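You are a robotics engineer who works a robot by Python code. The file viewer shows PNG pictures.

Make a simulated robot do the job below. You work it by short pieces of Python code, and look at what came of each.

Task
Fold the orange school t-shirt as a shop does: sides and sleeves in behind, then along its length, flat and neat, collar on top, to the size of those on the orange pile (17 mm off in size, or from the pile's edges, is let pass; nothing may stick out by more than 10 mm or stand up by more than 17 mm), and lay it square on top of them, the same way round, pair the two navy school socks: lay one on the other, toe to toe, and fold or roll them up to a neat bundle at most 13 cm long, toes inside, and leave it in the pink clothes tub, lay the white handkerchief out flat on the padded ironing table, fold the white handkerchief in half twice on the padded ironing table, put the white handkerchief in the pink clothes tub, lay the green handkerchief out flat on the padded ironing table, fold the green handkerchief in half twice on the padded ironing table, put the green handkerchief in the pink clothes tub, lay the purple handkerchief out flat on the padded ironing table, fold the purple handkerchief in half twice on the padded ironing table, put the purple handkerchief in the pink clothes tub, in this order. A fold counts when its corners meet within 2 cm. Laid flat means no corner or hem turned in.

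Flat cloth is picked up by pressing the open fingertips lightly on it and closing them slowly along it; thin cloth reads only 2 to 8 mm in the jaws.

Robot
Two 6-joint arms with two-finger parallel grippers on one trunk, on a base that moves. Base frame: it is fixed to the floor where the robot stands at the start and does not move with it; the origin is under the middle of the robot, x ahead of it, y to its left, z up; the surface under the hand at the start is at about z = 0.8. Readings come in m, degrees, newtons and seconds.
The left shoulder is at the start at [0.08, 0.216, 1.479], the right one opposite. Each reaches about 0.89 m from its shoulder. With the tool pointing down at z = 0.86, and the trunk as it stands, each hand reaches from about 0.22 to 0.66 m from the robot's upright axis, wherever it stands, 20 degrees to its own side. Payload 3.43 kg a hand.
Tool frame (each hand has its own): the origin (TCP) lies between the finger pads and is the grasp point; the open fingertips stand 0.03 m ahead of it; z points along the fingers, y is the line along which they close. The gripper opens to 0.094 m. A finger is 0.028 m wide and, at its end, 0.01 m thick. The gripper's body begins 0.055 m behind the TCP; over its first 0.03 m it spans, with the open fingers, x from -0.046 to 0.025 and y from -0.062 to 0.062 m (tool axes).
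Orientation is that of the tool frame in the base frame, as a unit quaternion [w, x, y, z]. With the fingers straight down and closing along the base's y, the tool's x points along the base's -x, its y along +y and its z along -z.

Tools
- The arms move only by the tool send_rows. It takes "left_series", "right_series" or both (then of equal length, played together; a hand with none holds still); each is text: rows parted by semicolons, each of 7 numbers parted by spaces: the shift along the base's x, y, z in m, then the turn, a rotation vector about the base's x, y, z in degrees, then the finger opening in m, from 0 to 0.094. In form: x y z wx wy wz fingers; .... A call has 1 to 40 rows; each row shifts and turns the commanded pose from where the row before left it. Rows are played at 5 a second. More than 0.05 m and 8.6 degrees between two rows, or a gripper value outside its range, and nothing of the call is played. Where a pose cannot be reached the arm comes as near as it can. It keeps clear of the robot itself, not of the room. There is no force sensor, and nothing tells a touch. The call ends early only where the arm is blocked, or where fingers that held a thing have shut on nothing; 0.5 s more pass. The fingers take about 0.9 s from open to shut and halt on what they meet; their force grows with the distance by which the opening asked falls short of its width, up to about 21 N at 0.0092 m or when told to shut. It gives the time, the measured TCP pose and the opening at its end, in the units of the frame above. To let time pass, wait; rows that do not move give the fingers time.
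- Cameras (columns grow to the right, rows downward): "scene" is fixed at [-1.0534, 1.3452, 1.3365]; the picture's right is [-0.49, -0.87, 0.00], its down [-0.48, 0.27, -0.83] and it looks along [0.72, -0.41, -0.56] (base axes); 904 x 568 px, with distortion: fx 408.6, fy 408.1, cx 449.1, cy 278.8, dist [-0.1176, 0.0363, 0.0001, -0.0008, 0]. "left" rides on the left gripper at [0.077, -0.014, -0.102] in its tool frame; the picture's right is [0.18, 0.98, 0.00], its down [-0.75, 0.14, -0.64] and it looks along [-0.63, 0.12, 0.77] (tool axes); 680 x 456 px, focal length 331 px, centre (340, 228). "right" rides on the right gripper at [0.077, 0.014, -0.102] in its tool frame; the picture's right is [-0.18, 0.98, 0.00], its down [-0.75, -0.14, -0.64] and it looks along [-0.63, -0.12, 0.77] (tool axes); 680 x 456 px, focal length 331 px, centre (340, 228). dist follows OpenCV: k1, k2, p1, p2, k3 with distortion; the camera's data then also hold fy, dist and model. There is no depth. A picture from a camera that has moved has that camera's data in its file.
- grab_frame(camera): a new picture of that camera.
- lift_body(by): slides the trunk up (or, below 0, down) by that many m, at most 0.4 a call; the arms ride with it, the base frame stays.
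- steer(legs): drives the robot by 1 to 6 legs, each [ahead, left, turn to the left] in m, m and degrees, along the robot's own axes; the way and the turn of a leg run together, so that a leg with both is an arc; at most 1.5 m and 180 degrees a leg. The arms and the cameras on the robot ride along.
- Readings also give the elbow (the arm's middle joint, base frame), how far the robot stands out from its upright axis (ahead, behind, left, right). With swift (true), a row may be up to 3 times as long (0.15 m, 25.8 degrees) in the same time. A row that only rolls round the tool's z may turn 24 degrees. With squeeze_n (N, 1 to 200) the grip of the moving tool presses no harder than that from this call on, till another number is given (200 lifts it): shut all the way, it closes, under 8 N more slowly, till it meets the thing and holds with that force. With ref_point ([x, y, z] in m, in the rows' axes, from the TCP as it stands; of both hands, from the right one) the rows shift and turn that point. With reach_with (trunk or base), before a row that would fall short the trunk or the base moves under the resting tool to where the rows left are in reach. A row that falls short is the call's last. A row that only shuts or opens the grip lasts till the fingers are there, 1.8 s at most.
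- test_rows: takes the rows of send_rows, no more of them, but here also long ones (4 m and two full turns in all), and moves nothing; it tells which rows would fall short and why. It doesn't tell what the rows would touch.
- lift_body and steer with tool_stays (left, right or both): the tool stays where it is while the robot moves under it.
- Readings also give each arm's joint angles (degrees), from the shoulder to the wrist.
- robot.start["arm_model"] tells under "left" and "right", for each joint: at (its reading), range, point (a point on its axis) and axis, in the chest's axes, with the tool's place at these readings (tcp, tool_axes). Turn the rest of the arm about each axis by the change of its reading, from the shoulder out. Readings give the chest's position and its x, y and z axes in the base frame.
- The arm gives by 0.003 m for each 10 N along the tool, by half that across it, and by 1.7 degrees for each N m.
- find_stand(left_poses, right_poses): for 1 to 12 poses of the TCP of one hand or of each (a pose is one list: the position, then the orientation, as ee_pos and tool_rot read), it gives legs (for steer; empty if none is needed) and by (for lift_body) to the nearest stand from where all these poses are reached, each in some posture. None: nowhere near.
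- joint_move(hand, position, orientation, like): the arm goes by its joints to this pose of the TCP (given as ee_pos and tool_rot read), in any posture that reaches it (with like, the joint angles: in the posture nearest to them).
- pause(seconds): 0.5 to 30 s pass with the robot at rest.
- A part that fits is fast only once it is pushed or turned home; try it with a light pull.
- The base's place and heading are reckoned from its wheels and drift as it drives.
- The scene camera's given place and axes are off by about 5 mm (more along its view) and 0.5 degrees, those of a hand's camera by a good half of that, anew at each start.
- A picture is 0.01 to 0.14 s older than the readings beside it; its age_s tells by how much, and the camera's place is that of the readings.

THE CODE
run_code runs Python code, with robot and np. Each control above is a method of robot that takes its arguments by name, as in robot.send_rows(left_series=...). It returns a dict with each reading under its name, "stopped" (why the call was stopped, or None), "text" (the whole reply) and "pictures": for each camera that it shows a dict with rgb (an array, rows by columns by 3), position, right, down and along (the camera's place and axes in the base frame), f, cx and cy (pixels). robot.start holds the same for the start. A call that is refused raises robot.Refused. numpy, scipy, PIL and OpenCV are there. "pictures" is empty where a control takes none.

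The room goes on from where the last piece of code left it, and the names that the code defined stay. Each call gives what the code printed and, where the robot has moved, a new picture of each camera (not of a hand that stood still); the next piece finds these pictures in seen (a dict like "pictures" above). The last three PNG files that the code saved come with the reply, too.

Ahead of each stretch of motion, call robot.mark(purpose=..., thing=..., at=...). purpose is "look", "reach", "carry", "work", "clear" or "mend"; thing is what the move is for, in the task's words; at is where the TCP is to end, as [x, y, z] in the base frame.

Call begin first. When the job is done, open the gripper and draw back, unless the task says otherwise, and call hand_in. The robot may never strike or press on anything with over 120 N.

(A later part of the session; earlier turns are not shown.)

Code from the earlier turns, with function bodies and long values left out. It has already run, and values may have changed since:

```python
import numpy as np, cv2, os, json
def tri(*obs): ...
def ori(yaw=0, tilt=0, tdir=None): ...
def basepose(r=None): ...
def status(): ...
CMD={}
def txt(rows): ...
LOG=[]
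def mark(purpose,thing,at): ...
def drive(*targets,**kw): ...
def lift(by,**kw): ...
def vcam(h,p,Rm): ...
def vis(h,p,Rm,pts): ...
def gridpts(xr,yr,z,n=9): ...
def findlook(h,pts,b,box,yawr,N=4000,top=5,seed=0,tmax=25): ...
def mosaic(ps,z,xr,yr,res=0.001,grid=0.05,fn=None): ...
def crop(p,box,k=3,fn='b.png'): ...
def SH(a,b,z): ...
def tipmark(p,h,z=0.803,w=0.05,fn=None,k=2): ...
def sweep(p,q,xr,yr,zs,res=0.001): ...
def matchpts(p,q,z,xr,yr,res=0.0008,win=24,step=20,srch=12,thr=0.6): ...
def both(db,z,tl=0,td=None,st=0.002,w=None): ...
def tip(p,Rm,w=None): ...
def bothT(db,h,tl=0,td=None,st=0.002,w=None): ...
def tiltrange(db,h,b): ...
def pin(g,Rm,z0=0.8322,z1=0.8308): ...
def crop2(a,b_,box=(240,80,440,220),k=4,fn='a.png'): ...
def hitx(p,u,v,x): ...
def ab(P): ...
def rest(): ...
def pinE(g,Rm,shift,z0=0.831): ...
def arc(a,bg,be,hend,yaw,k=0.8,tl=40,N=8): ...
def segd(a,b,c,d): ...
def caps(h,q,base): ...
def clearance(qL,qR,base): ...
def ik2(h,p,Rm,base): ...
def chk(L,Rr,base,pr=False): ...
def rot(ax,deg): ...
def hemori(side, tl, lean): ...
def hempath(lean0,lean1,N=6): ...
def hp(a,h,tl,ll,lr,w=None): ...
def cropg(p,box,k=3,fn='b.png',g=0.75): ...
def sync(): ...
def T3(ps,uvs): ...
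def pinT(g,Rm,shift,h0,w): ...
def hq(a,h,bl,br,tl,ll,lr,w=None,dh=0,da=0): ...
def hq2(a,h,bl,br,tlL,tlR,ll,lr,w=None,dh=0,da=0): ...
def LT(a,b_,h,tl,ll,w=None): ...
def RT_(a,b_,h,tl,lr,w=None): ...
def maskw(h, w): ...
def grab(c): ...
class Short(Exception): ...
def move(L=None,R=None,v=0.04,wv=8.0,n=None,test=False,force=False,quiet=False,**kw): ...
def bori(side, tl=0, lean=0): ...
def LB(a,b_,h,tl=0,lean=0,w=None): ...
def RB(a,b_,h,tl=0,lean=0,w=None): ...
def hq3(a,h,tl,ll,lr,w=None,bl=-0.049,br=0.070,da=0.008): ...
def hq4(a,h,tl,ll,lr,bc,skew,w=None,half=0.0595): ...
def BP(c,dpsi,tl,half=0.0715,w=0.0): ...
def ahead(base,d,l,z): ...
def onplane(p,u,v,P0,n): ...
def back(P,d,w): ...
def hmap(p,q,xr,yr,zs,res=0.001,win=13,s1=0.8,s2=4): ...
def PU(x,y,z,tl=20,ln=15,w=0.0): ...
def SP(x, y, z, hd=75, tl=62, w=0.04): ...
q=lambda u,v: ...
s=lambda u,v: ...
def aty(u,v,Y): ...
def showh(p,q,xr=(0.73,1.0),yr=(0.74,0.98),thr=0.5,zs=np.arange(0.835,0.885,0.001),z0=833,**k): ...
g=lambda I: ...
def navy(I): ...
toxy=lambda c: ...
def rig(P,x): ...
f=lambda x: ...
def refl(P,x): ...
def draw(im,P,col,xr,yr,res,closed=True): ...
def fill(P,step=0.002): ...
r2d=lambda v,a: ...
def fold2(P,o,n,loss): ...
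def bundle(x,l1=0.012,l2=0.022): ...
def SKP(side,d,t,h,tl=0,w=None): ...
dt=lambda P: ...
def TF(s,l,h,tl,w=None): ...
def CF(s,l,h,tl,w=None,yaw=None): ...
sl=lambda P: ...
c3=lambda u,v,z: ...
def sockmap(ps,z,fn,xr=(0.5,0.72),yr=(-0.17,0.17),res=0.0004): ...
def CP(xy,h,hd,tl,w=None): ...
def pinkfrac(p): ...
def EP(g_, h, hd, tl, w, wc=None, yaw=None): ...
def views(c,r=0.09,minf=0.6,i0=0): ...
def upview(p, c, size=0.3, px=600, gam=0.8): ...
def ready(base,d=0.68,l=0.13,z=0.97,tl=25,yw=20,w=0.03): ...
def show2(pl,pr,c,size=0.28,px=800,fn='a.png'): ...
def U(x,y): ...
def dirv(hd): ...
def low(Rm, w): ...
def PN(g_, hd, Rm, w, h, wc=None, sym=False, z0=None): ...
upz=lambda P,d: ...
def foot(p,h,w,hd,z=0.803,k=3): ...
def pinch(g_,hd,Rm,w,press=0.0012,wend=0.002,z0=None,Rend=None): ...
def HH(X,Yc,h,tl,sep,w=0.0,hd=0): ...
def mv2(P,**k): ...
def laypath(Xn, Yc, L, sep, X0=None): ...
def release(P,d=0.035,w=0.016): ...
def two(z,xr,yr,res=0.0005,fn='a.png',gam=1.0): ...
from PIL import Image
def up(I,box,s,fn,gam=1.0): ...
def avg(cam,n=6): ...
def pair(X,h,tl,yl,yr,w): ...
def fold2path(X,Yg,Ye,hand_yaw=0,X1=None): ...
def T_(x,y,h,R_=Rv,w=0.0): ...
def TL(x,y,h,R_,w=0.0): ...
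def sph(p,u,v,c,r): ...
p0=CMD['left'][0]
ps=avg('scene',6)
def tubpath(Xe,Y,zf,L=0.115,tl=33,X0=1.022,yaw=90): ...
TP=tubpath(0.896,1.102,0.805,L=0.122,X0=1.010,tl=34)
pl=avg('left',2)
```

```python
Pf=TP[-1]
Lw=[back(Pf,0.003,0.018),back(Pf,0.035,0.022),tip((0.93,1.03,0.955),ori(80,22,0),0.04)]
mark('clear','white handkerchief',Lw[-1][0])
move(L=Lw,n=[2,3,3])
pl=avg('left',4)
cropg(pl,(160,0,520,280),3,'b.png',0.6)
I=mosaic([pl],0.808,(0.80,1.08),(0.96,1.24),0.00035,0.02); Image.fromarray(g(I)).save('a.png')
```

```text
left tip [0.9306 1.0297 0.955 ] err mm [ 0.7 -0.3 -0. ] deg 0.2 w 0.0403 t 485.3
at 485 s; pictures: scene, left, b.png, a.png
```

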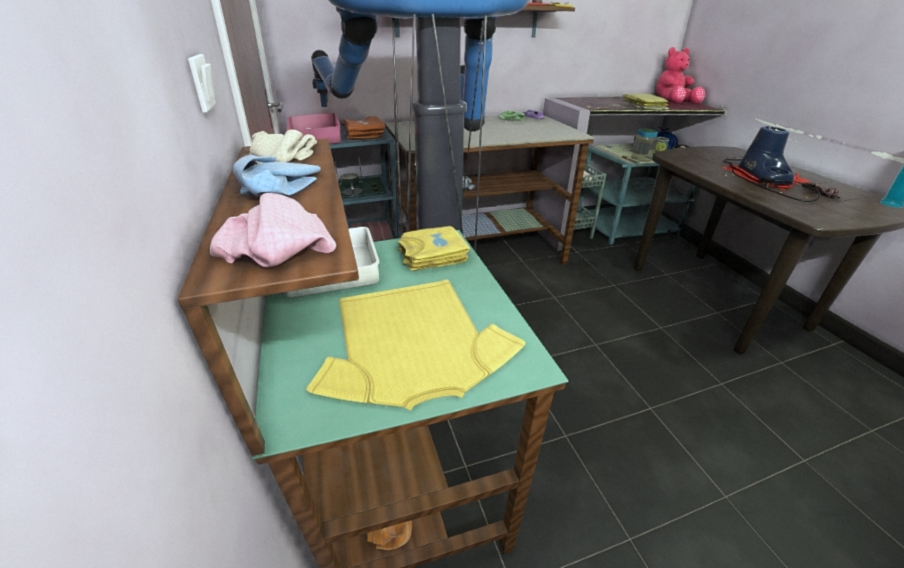

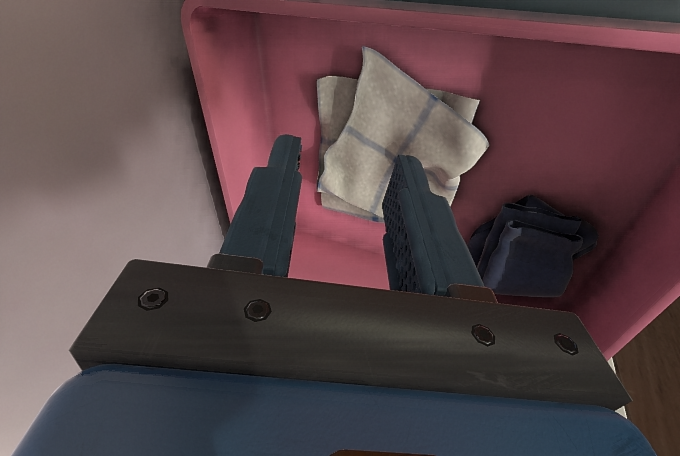

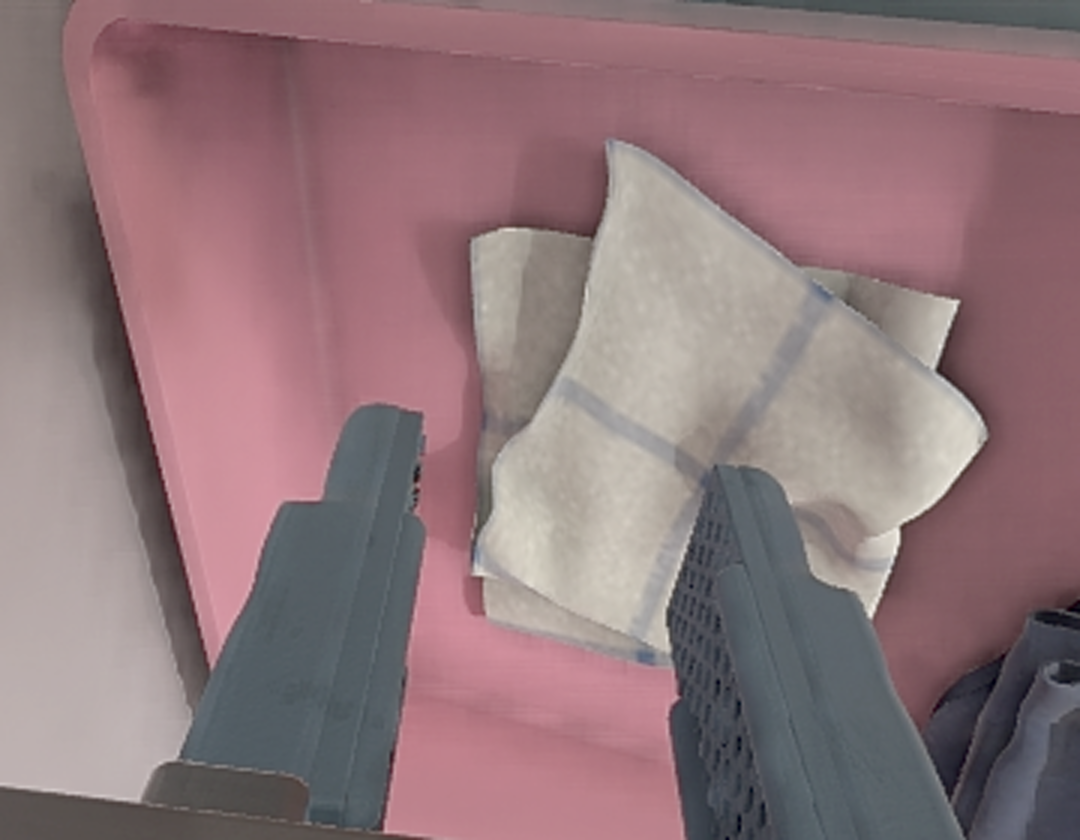

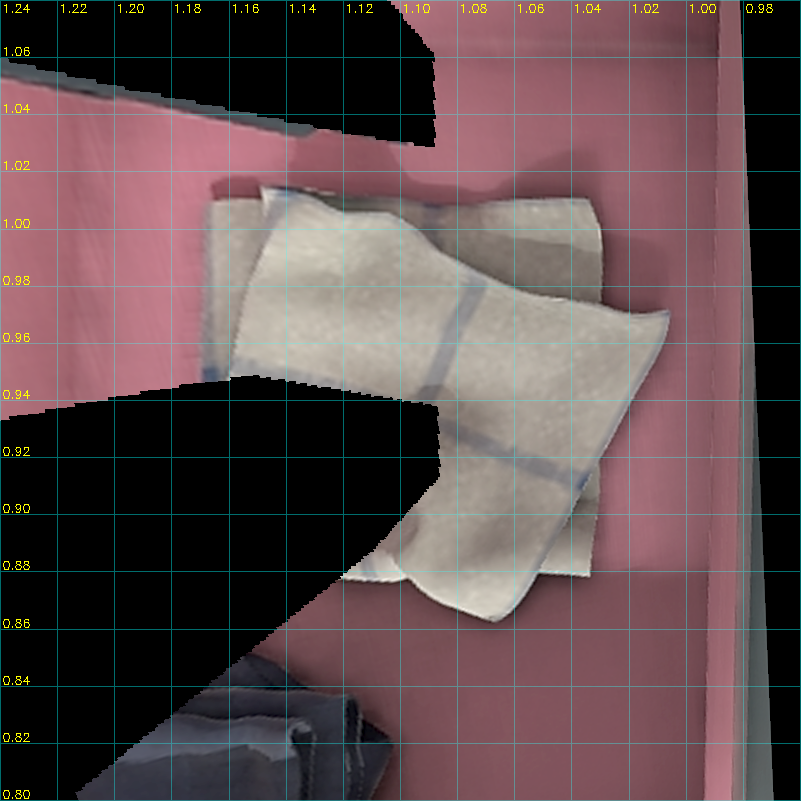

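```python
pl1=pl
def oriS(yaw,fw,side):
    # fw: tips lean along the heading; side: tips lean to the left of it
    a=np.hypot(fw,side); return ori(yaw,a,yaw+np.degrees(np.arctan2(side,fw)))
Rp=oriS(-24,24,-10)
def bodypts(P):
    return np.array([P[0]+P[1]@np.array([x,y,z]) for x in np.linspace(-0.046,0.025,8) for y in(-0.062,0.062) for z in(-0.055,-0.085)])
Pp=tip((0.952,1.022,0.812),Rp,0.024)
bp=bodypts(Pp); print(bp[(bp[:,1]<0.992)].round(3))
Lw=[tip((0.935,1.04,0.93),ori(30,23,-15),0.03),tip((0.945,1.028,0.875),Rp,0.028)]
print(chk(Lw+[Pp,tip((0.995,1.045,0.82),oriS(0,30,-8))],[CMD['right']]*4,(0.1779,0.7013,-0.4,1.309),True))
mark('mend','white handkerchief: top layer skewed',Pp[0])
move(L=Lw)
pl=avg('left',4)
cropg(pl,(180,0,560,280),3,'b.png',0.6)
```

```text
[[0.939 0.979 0.917]
 [0.93  0.988 0.944]
 [0.93  0.982 0.913]
 [0.921 0.992 0.94 ]
 [0.921 0.985 0.909]
 [0.913 0.989 0.905]]
[ 14.  47.   0.  60.  11. -87.  17.] [  12.    8.    0.  117.   12. -105.  -32.] (0, 0, 327)
[ 17.  60.   0.  24.  24. -73. -46.] [  12.    8.    0.  117.   12. -105.  -32.] (0, 0, 327)
[ 16.  60.   0.  12.  26. -58. -50.] [  12.    8.    0.  117.   12. -105.  -32.] (17, 0, 327)
[ 15.  59.   0.  12.  20. -43. -25.] [  12.    8.    0.  117.   12. -105.  -32.] (14, 0, 327)
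[(0, 0, 327), (0, 0, 327), (17, 0, 327), (14, 0, 327)]
left tip [0.9462 1.0284 0.8746] err mm [ 1.2  0.3 -0.4] deg 0.4 w 0.0283 t 488.6
at 489 s; pictures: scene, left, b.png
```

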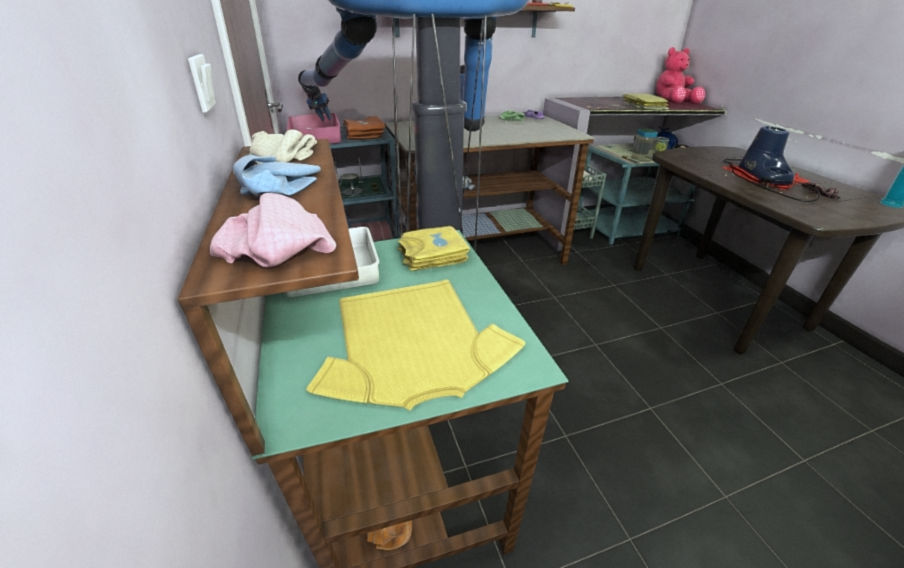

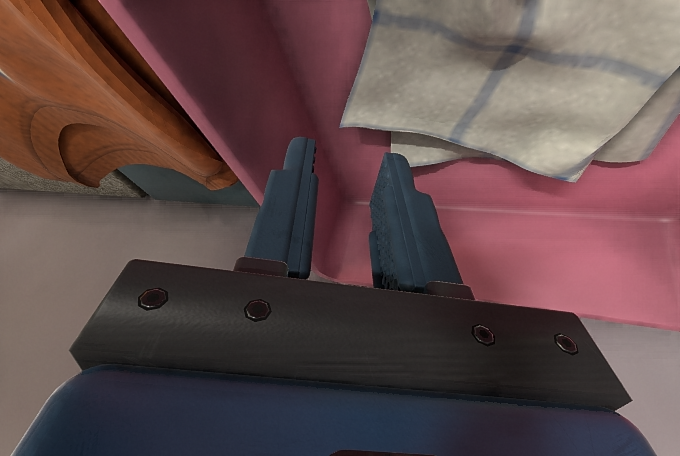

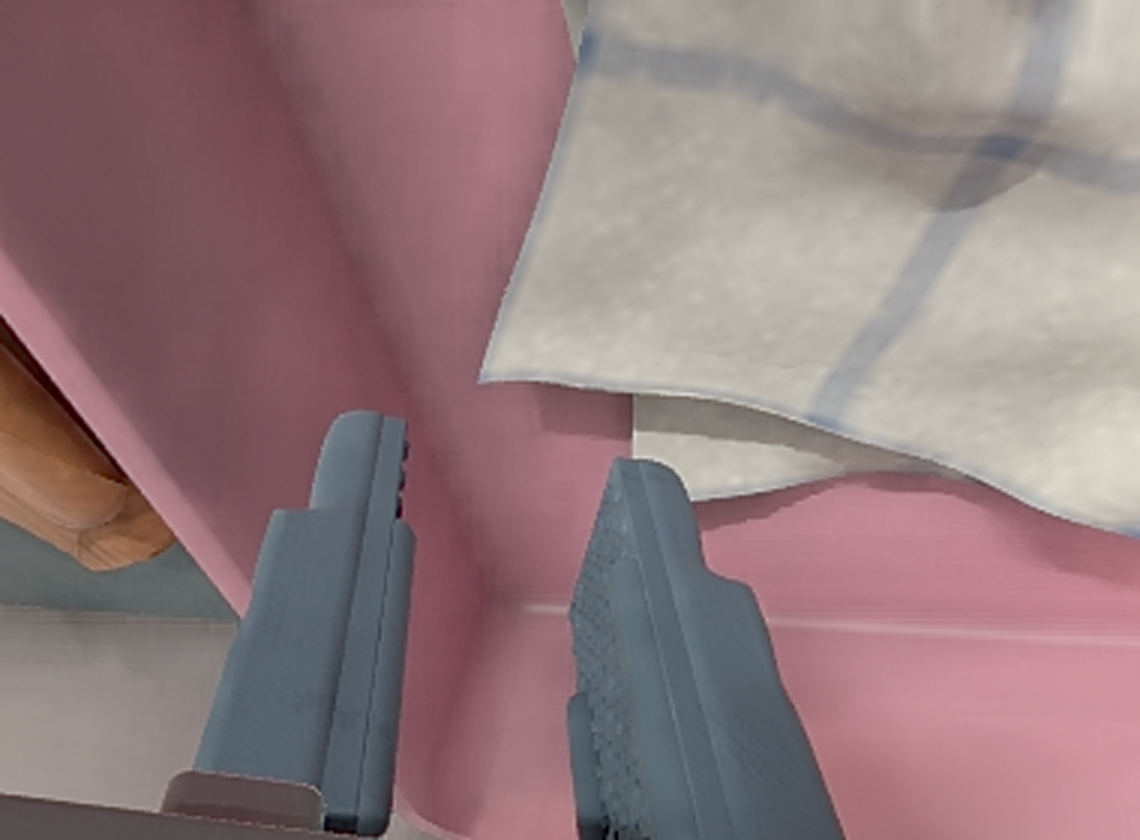

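```python
print('corner',tri((pl1,363,46.5),(pl,340,127)))
print('blue at side hem',tri((pl1,435,96.5),(pl,375,15)))
print('blue at end hem',tri((pl1,348,128),(pl,453,141)))
print('L loop',tri((pl1,318,191.5),(pl,575,182)))
print('R loop',tri((pl1,322,206),(pl,641,161)))
for cz in (1.27,1.25):
  for fw in (24,28,32):
    Rp=oriS(-24,fw,-8); print(cz,fw,chk([tip((0.955,1.018,0.812),Rp),tip((1.0,1.045,0.82),oriS(0,fw+6,-6))],[CMD['right']]*2,(0.1779,0.7013,-0.4,cz)))
```

```text
corner (array([0.9691, 1.0055, 0.8162]), [array([-1.8,  1.5]), array([-1.8, -2.1])])
blue at side hem (array([0.9118, 1.0366, 0.8075]), [array([-1.9,  1. ]), array([-2., -3.])])
blue at end hem (array([0.9797, 1.0709, 0.8176]), [array([-2.5,  2.7]), array([-3.7, -4.2])])
L loop (array([1.0054, 1.137 , 0.8264]), [array([-0.8,  1.3]), array([-2.1, -2. ])])
R loop (array([1.0114, 1.1712, 0.8054]), [array([-0.8,  1.4]), array([-2.8, -2.2])])
1.27 24 [(4, 0, 327), (3, 0, 327)]
1.27 28 [(0, 0, 327), (0, 0, 327)]
1.27 32 [(0, 0, 327), (0, 0, 327)]
1.25 24 [(0, 2, 327), (0, 2, 327)]
1.25 28 [(0, 2, 327), (0, 2, 327)]
1.25 32 [(0, 2, 327), (0, 2, 327)]
at 489 s; pictures: none, as the robot has not moved
```

```python
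Rp=ori(-26,29,-26)
Lw=pinch((0.9685,1.0263),64,Rp,0.027,press=-0.0003,wend=0.002,z0=0.804)
for P in Lw[1:3]:
    bp=bodypts(P); print(bp[(bp[:,1]<0.992)][:,2].min().round(3))
print(chk(Lw[:3],[CMD['right']]*3,(0.1779,0.7013,-0.4,1.272)))
lift(-0.037); sync()
move(L=Lw,n=[2,2,6,1])
pl=avg('left',3)
cropg(pl,(200,0,520,240),3,'b.png',0.6)
```

```text
0.872
0.882
[(0, 0, 327), (0, 0, 327), (0, 0, 327)]
left [0.9372 1.038  0.865 ] z-axis [ 0.3   -0.314 -0.901] yaw -25.7 w 0.0283 q [17.2, 60.6, 0.0, 22.2, 24.0, -72.1, -45.8]
right [0.6864 0.432  0.8783] z-axis [ 0.356  0.124 -0.926] yaw 24.4 w 0.0302 q [11.9, 7.6, 0.0, 117.2, 11.8, -105.4, -32.0]
base [ 0.1773  0.7011 -0.4     1.2719] t 489.7 stopped None
left tip [0.9693 1.025  0.8132] err mm [ 1.1 -0.4  3. ] deg 0.5 w 0.0014 t 492.1
at 492 s; pictures: scene, right, left, b.png
```

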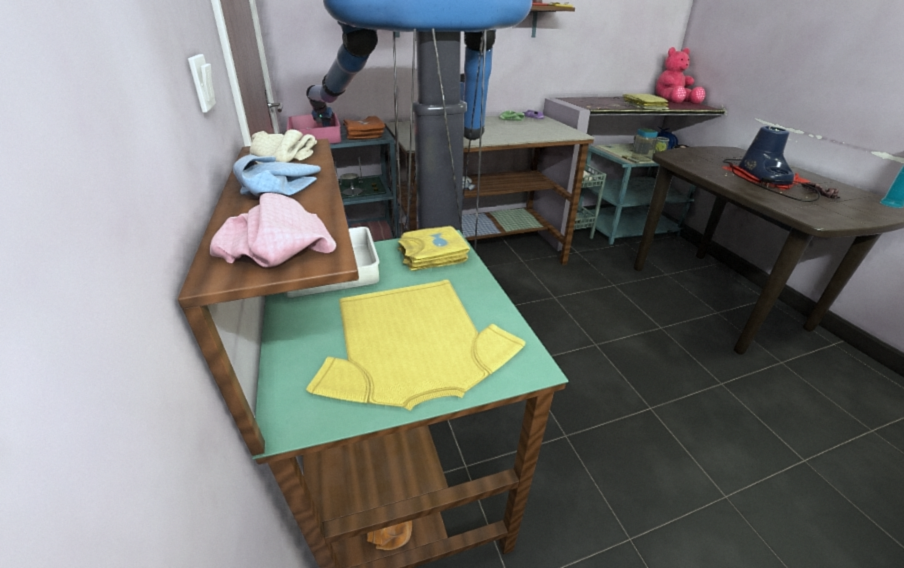

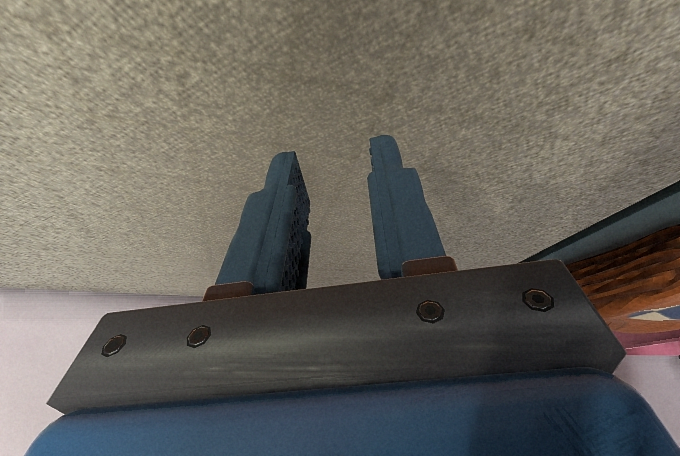

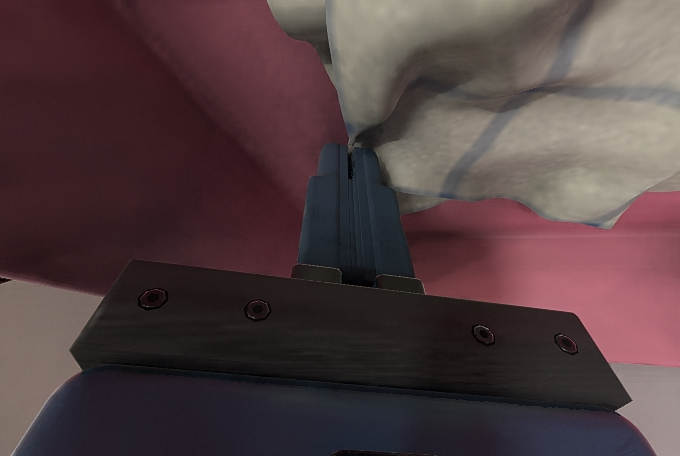

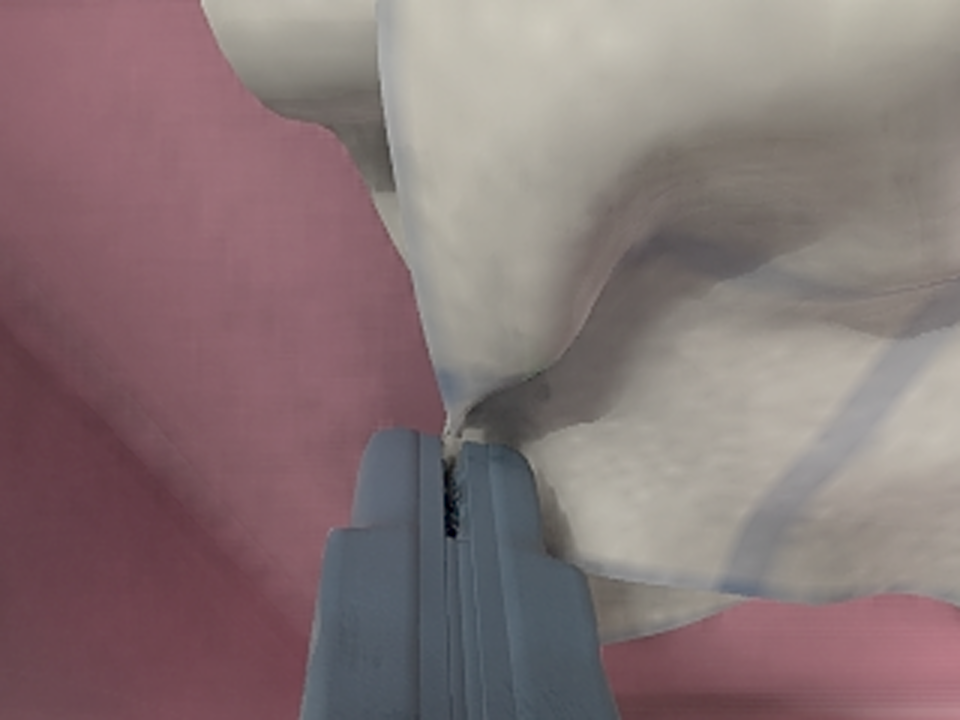

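```python
ps2=avg('scene',8)
crop2(ps,ps2,(280,95,390,150),7,'a.png')
def shift(a,b,box):
    A=cv2.cvtColor(a['rgb'],cv2.COLOR_RGB2GRAY)[box[1]:box[3],box[0]:box[2]].astype(np.float32); Bm=cv2.cvtColor(b['rgb'],cv2.COLOR_RGB2GRAY)[box[1]:box[3],box[0]:box[2]].astype(np.float32)
    W=np.eye(2,3,dtype=np.float32); cc,W=cv2.findTransformECC(A,Bm,W,cv2.MOTION_TRANSLATION,(3,100,1e-6),None,1); return cc,W[:,2]
print(shift(ps,ps2,(330,127,348,145)),shift(ps,ps2,(284,112,300,131)),shift(ps,ps2,(345,115,390,142)))
print(LOG[-1][:900])
```

```text
(0.9968870599196326, array([-0.0075,  0.122 ], dtype=float32)) (0.9918192588169079, array([-0.0311,  0.0291], dtype=float32)) (0.968847222964983, array([0.1396, 0.0236], dtype=float32))
clock: 492.1
left_ee_pos: [1.1553, 0.802, 0.8394]
left_tool_rot: [0.239, 0.321, 0.913, -0.081]
left_width: 0.0014
left_joint angles: [15.1, 54.7, 0.0, 28.5, 21.0, -61.9, -47.5]
left_elbow: [0.767, 0.852, 1.093]
right_ee_pos: [0.7633, 0.2742, 0.8781]
right_tool_rot: [0.192, -0.106, 0.976, 0.002]
right_width: 0.0302
right_joint angles: [11.9, 7.6, 0.0, 117.1, 11.7, -105.4, -32.0]
right_elbow: [0.431, 0.383, 0.918]
left joints allow a turn about the tool's z of: [120.0, -220.0]
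trunk travel left (down, up): [-0.603, 0.237]
robot x, y, heading: [0.3221, 0.648, -12.8]
stands out: [0.8, 0.38, 0.44, 0.37]
chest position: [0.3233, 0.6463, 1.2719]
chest axes: [[0.9751, -0.2219, 0.0004], [0.2219, 0.9751, 0.0004], [-0.0005, -0.0003, 1.0]]
at 492 s; pictures: a.png
```

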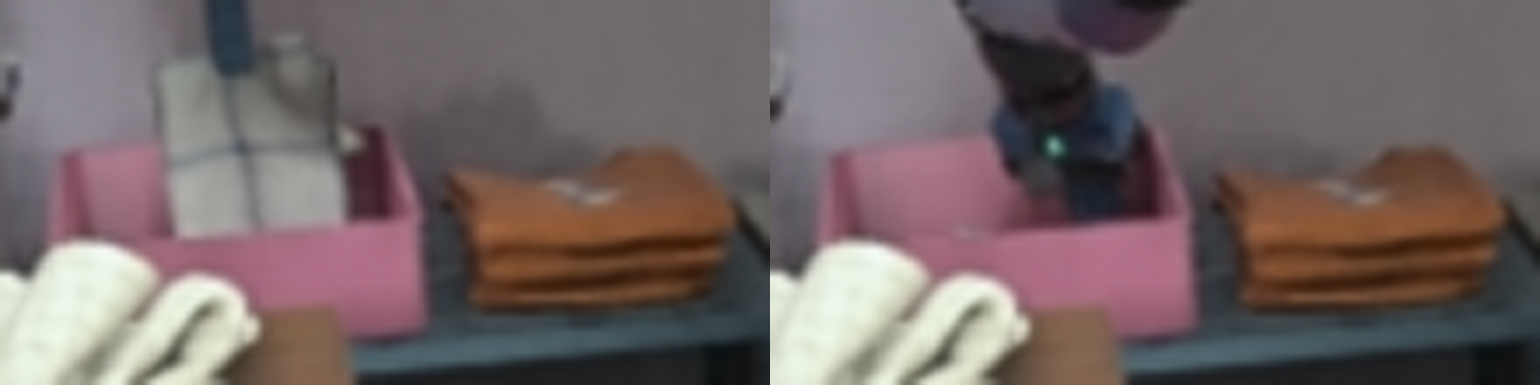

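```python
Lw=[tip((0.970,1.028,0.823),ori(-25,29,-25),0.0),tip((0.988,1.043,0.825),ori(-10,32,-10),0.0)]
move(L=Lw,n=[2,3])
pl=avg('left',3)
cropg(pl,(200,0,620,280),3,'b.png',0.6)
I=mosaic([pl],0.81,(0.86,1.06),(0.99,1.19),0.00025,0.02); Image.fromarray(g(I)).save('a.png')
```

```text
left tip [0.9876 1.0428 0.8243] err mm [-0.4  0.  -0.7] deg 0.5 w 0.0014 t 493.5
at 494 s; pictures: scene, left, b.png, a.png
```

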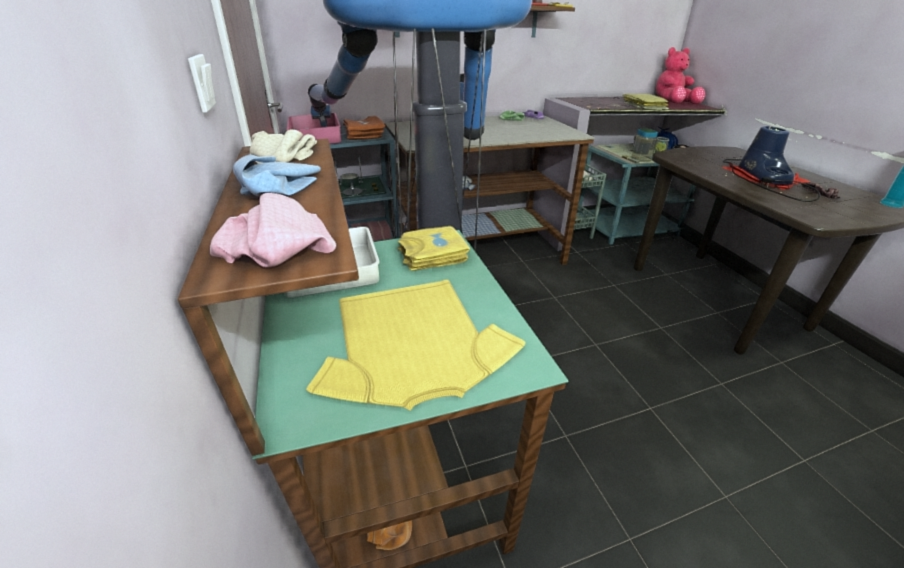

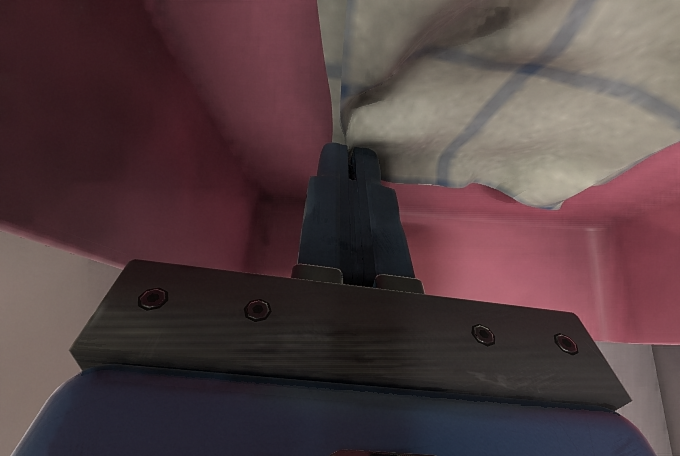

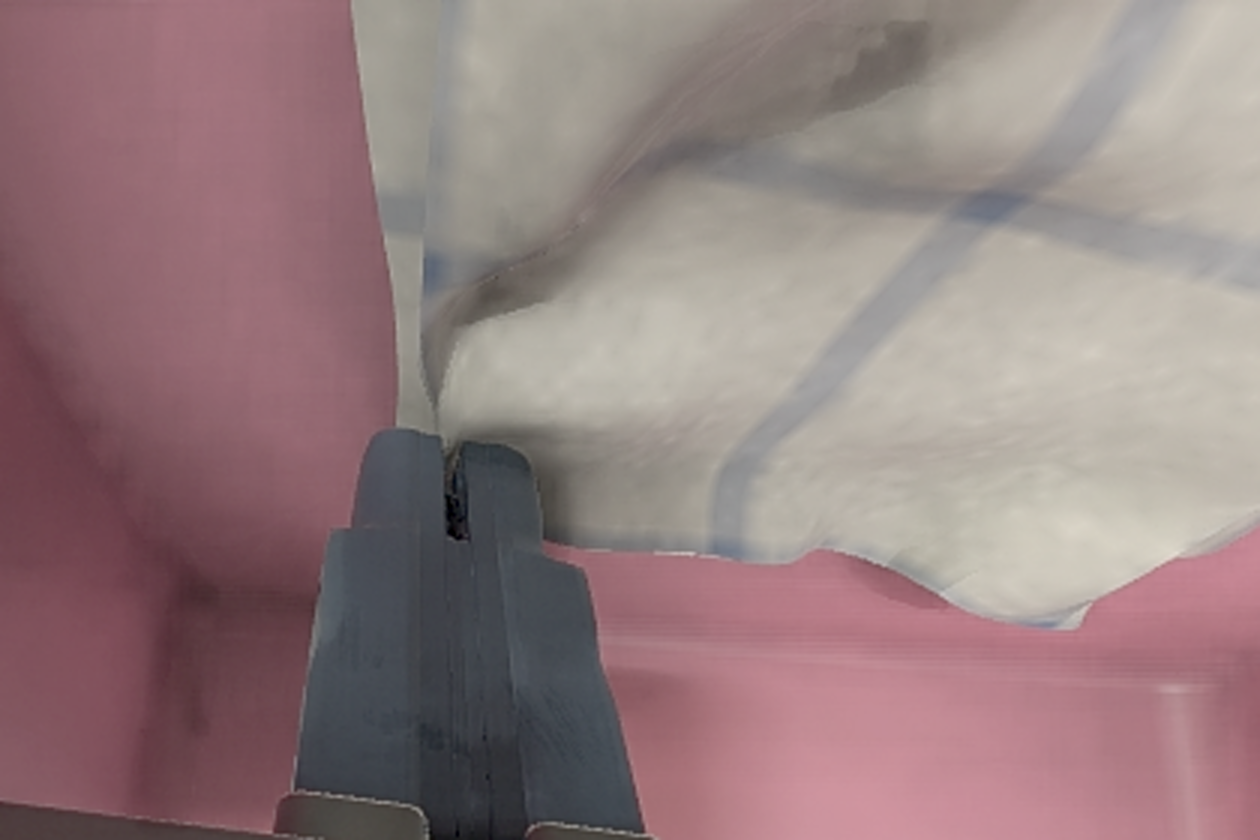

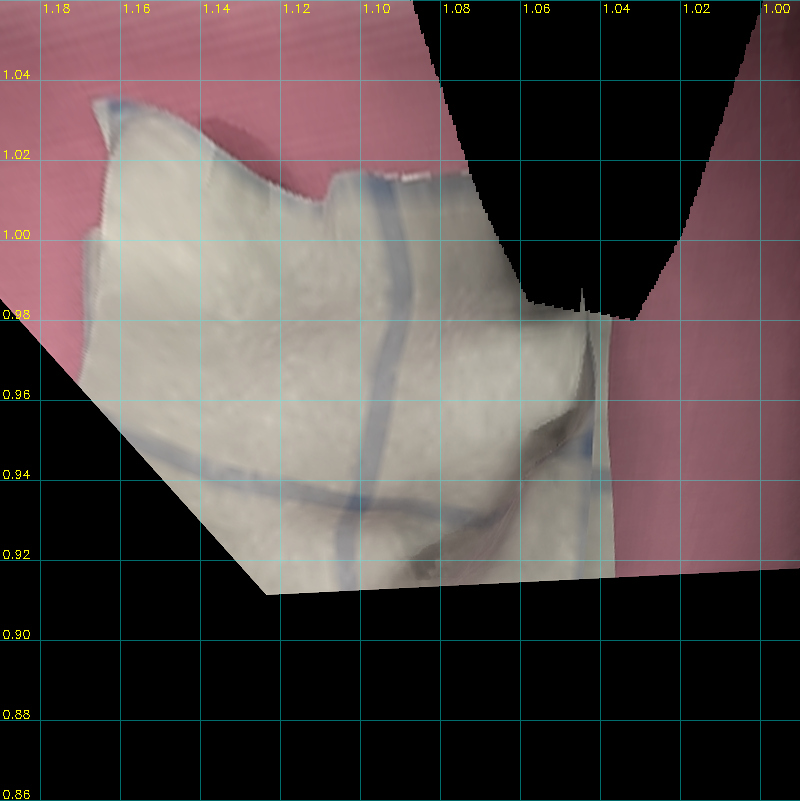

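```python
Rq=ori(-3,33,-3)
Lw=[tip((1.001,1.047,0.821),Rq,0.0),tip((1.001,1.040,0.821),Rq,0.018),tip((0.992,1.040,0.848),Rq,0.024),tip((0.965,1.07,0.92),ori(0,26,0),0.045)]
move(L=Lw,n=[2,2,2,2])
pl=avg('left',4)
cropg(pl,(160,0,560,280),3,'b.png',0.6)
I=mosaic([pl],0.81,(0.85,1.05),(0.99,1.19),0.00025,0.02); Image.fromarray(g(I)).save('a.png')
```

```text
left tip [0.9649 1.0707 0.9192] err mm [-0.1  0.9 -0.8] deg 0.3 w 0.0454 t 495.9
at 496 s; pictures: scene, left, b.png, a.png
```

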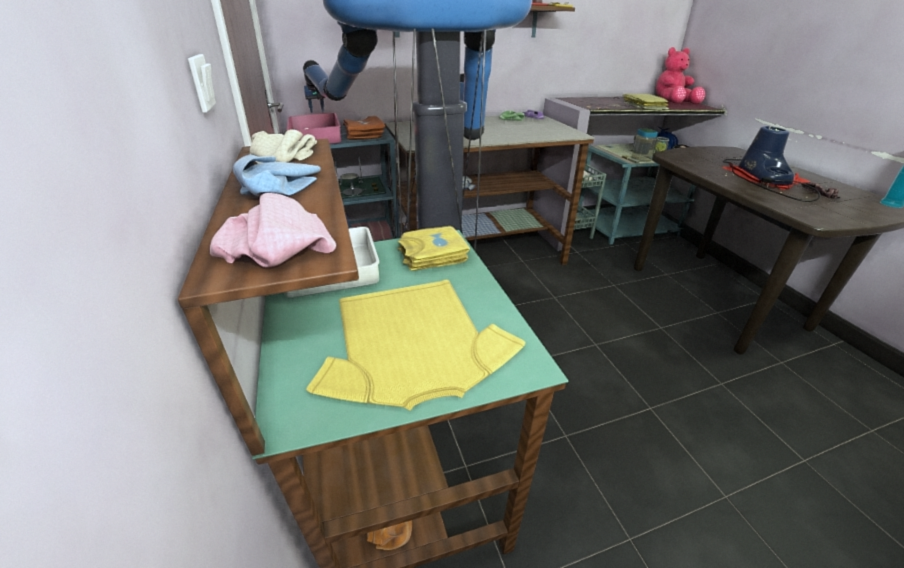

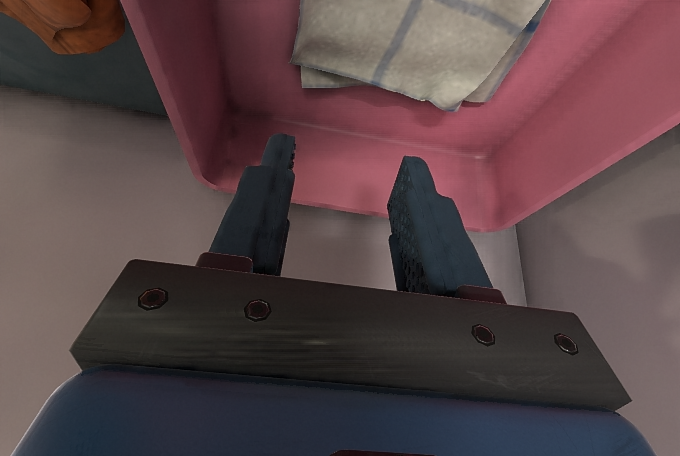

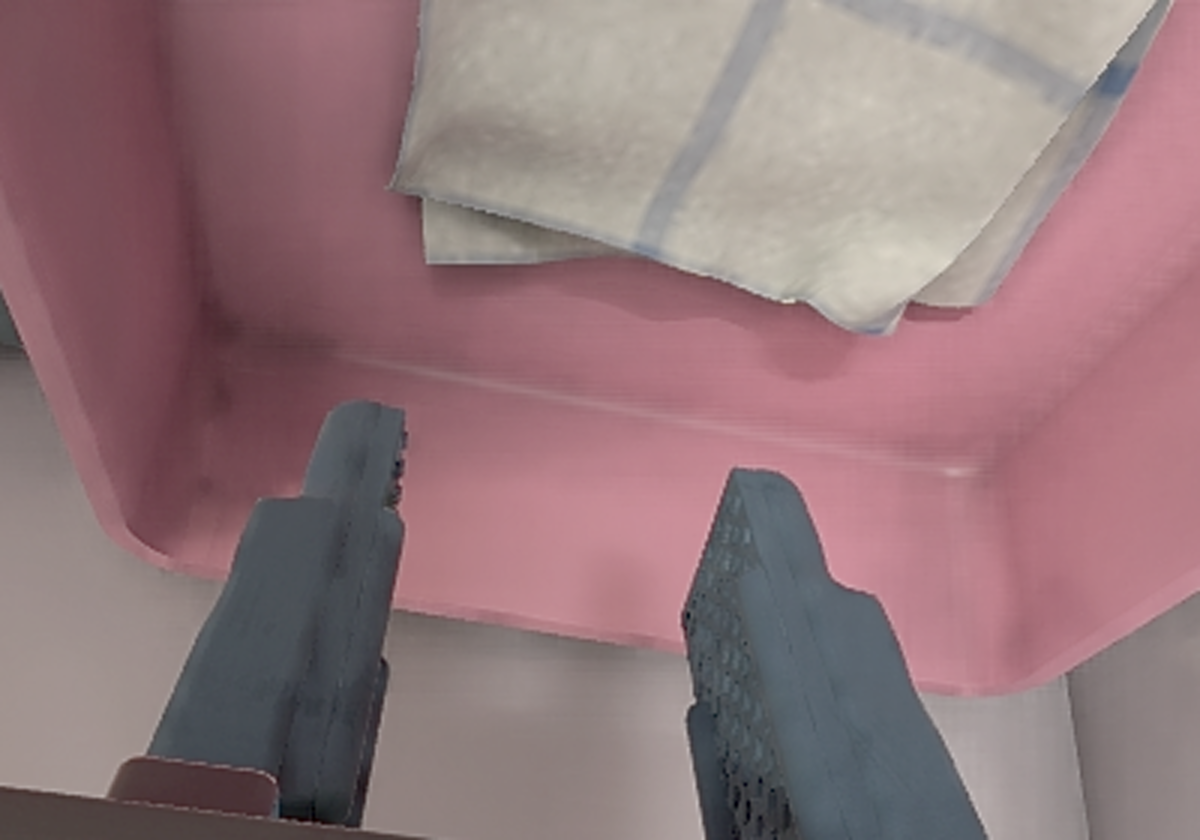

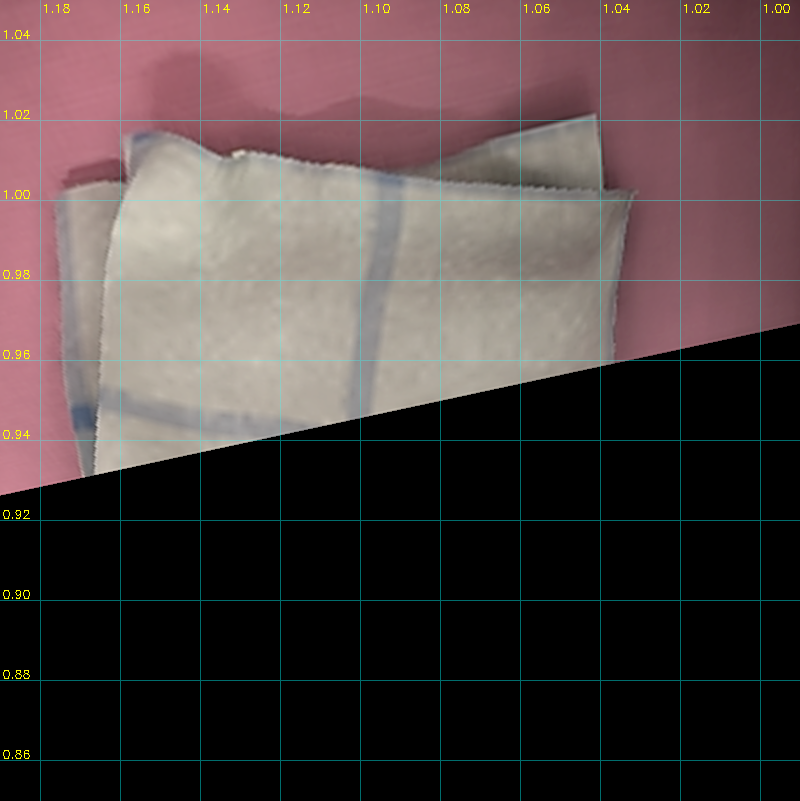

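```python
pl1=pl
Lw=[tip((0.935,1.025,0.935),ori(65,20,0),0.05)]
mark('look','white handkerchief in the tub',Lw[-1][0])
move(L=Lw)
pl=avg('left',5)
cropg(pl,(230,0,530,240),4,'b.png',0.6)
I=mosaic([pl],0.81,(0.85,1.05),(0.99,1.19),0.00025,0.02); Image.fromarray(g(I)).save('a.png')
```

```text
left tip [0.935  1.0261 0.9336] err mm [-0.   1.2 -1.4] deg 0.2 w 0.0483 t 498.2
at 498 s; pictures: scene, left, b.png, a.png
```

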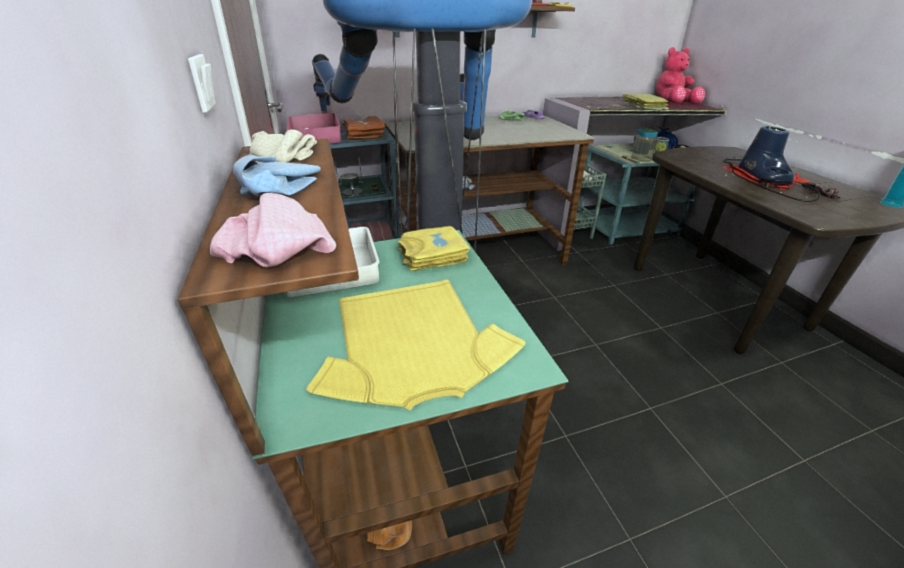

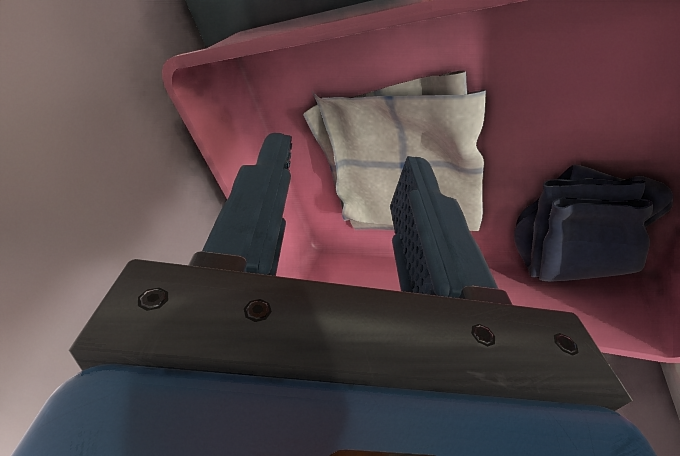

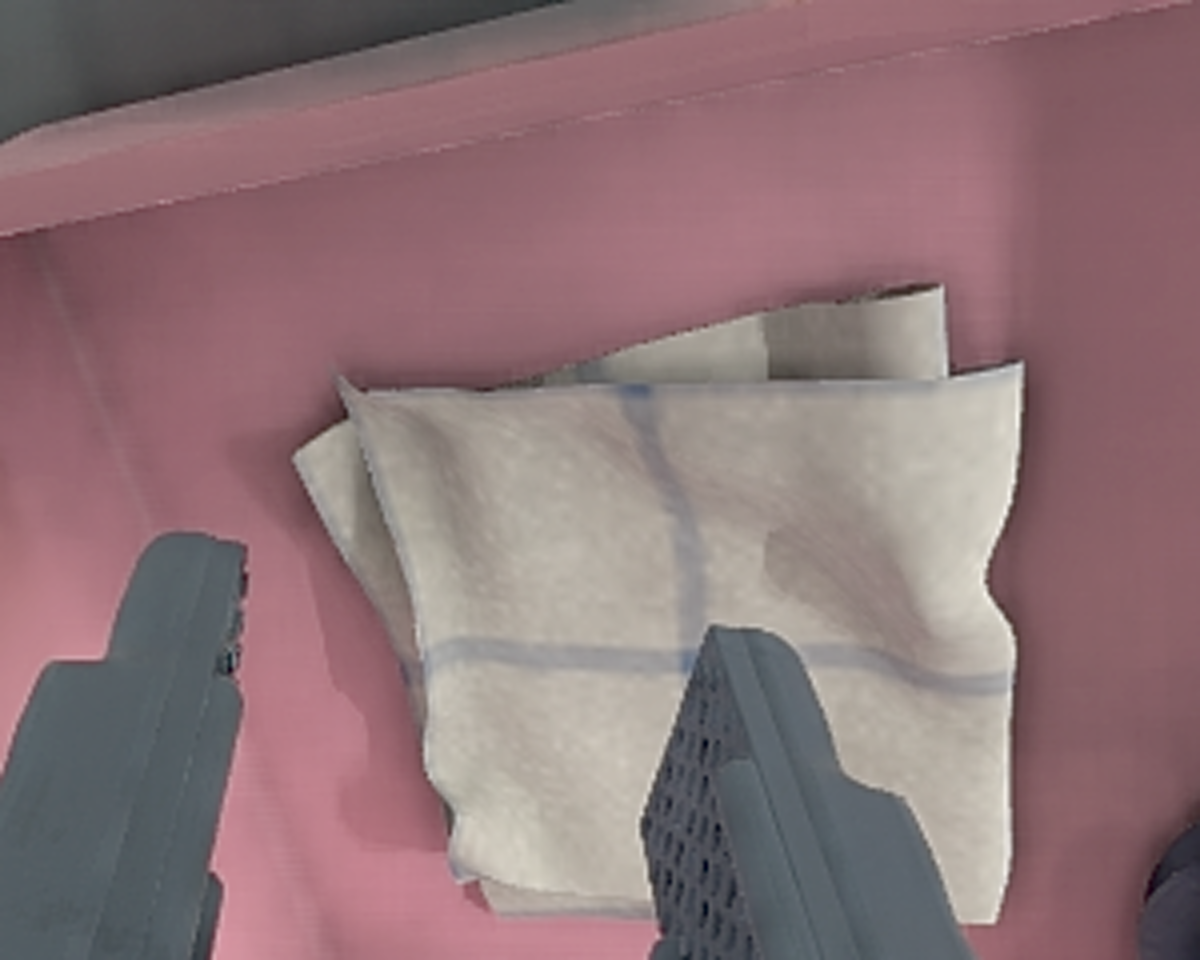

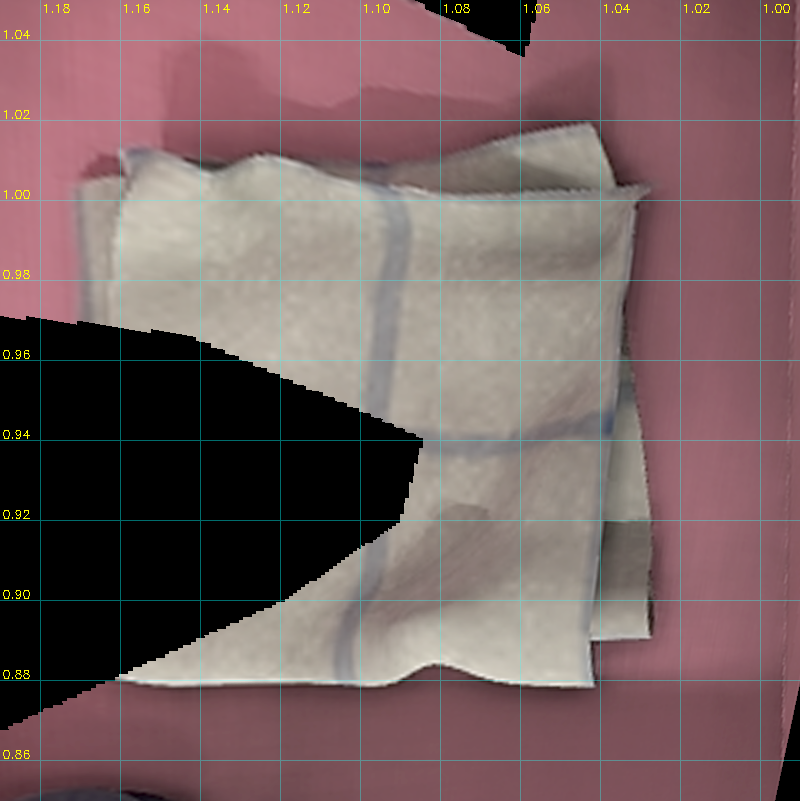

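```python
a=tri((pl1,289.5,62),(pl,314,92.5)); b=tri((pl1,302,88),(pl,303,114.5)); print(a,b,np.linalg.norm(a[0]-b[0]))
showh(pl1,pl,xr=(0.94,1.04),yr=(1.01,1.19),thr=0.45,zs=np.arange(0.80,0.84,0.001),z0=805)
cropg(pl,(290,70,400,150),10,'b.png',0.5)
```

```text
(array([1.009 , 1.0303, 0.8004]), [array([-0.4, -1.2]), array([-0.7,  0.7])]) (array([1.0167, 1.0417, 0.8148]), [array([-0.3, -0.9]), array([-0.5,  0.5])]) 0.019951313716504923
      1170 1158 1146 1134 1122 1110 1098 1086 1074 1062 1050 1038 1026
1.025    1    .    .    .   -1    1   -1   -4   -1    6    9    5    7
1.013    2    .    .   13    5    6    7    6    7    9   10    5    1
1.001   -1    2    7   16    6    8   13   12   12   10    6    0   -1
0.989    .    2    8   20   -3    .    .   -3   13   10    7   -1   -1
0.977    .    .    .   -4   -2    .    .   -3    1    3    2    0    0
0.965    .    .    .    .    3    .    .   -4   -1   19   11    .    .
at 498 s; pictures: b.png
```

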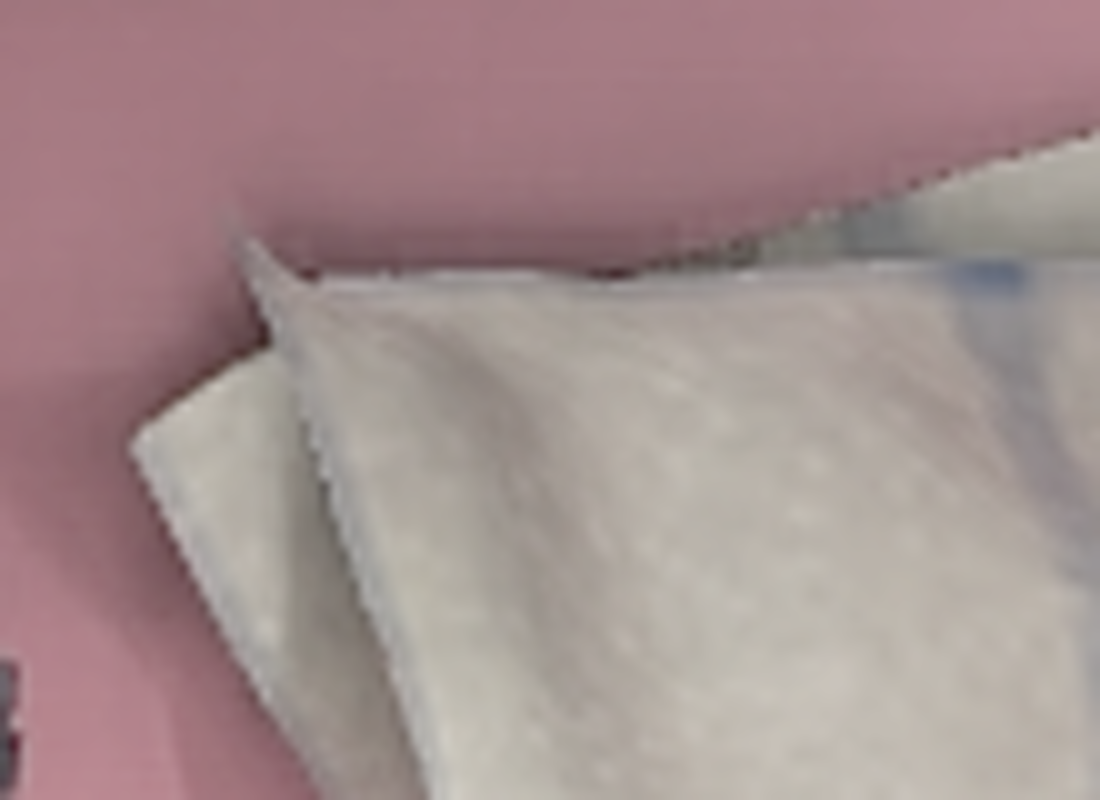

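```python
b=basepose(); print(b)
Lr,Rr_=ready(b[:3])
mark('reach','green handkerchief',np.array([0.93,0.0,0.86]))
move(L=[tip((0.90,0.95,0.97),ori(25,23,0),0.04),Lr],R=[tip((0.78,0.50,0.92),ori(22,24,20),0.03),Rr_])
drive((0.185,0.0,0.0))
pl=avg('left',3); pr=avg('right',3)
show2(pl,pr,(0.98,-0.02,0.82),0.26,800,'a.png')
```

```text
(np.float64(0.17796315101266433), np.float64(0.7012741025317017), np.float64(-0.40000000000000036), np.float64(1.2719))
left tip [0.8583 0.8284 0.9693] err mm [-0.5  2.  -0.7] deg 0.3 w 0.0314 t 501.7
right tip [0.8576 0.567  0.9697] err mm [ 0.7  0.5 -0.3] deg 0.3 w 0.0302 t 501.7
left [0.8481 0.1438 0.9964] z-axis [ 0.391 -0.149 -0.908] yaw -20.6 w 0.0314 q [-5.6, 36.5, 0.0, 94.4, 6.4, -106.7, -11.3]
right [ 0.8469 -0.1259  0.9971] z-axis [ 0.394  0.141 -0.908] yaw 19.5 w 0.0302 q [-5.9, 36.7, 0.0, 94.1, 6.3, -106.6, -10.9]
base [ 0.1791  0.0132 -0.1     1.2719] t 505.8 stopped None
at 506 s; pictures: scene, right, left, a.png
```

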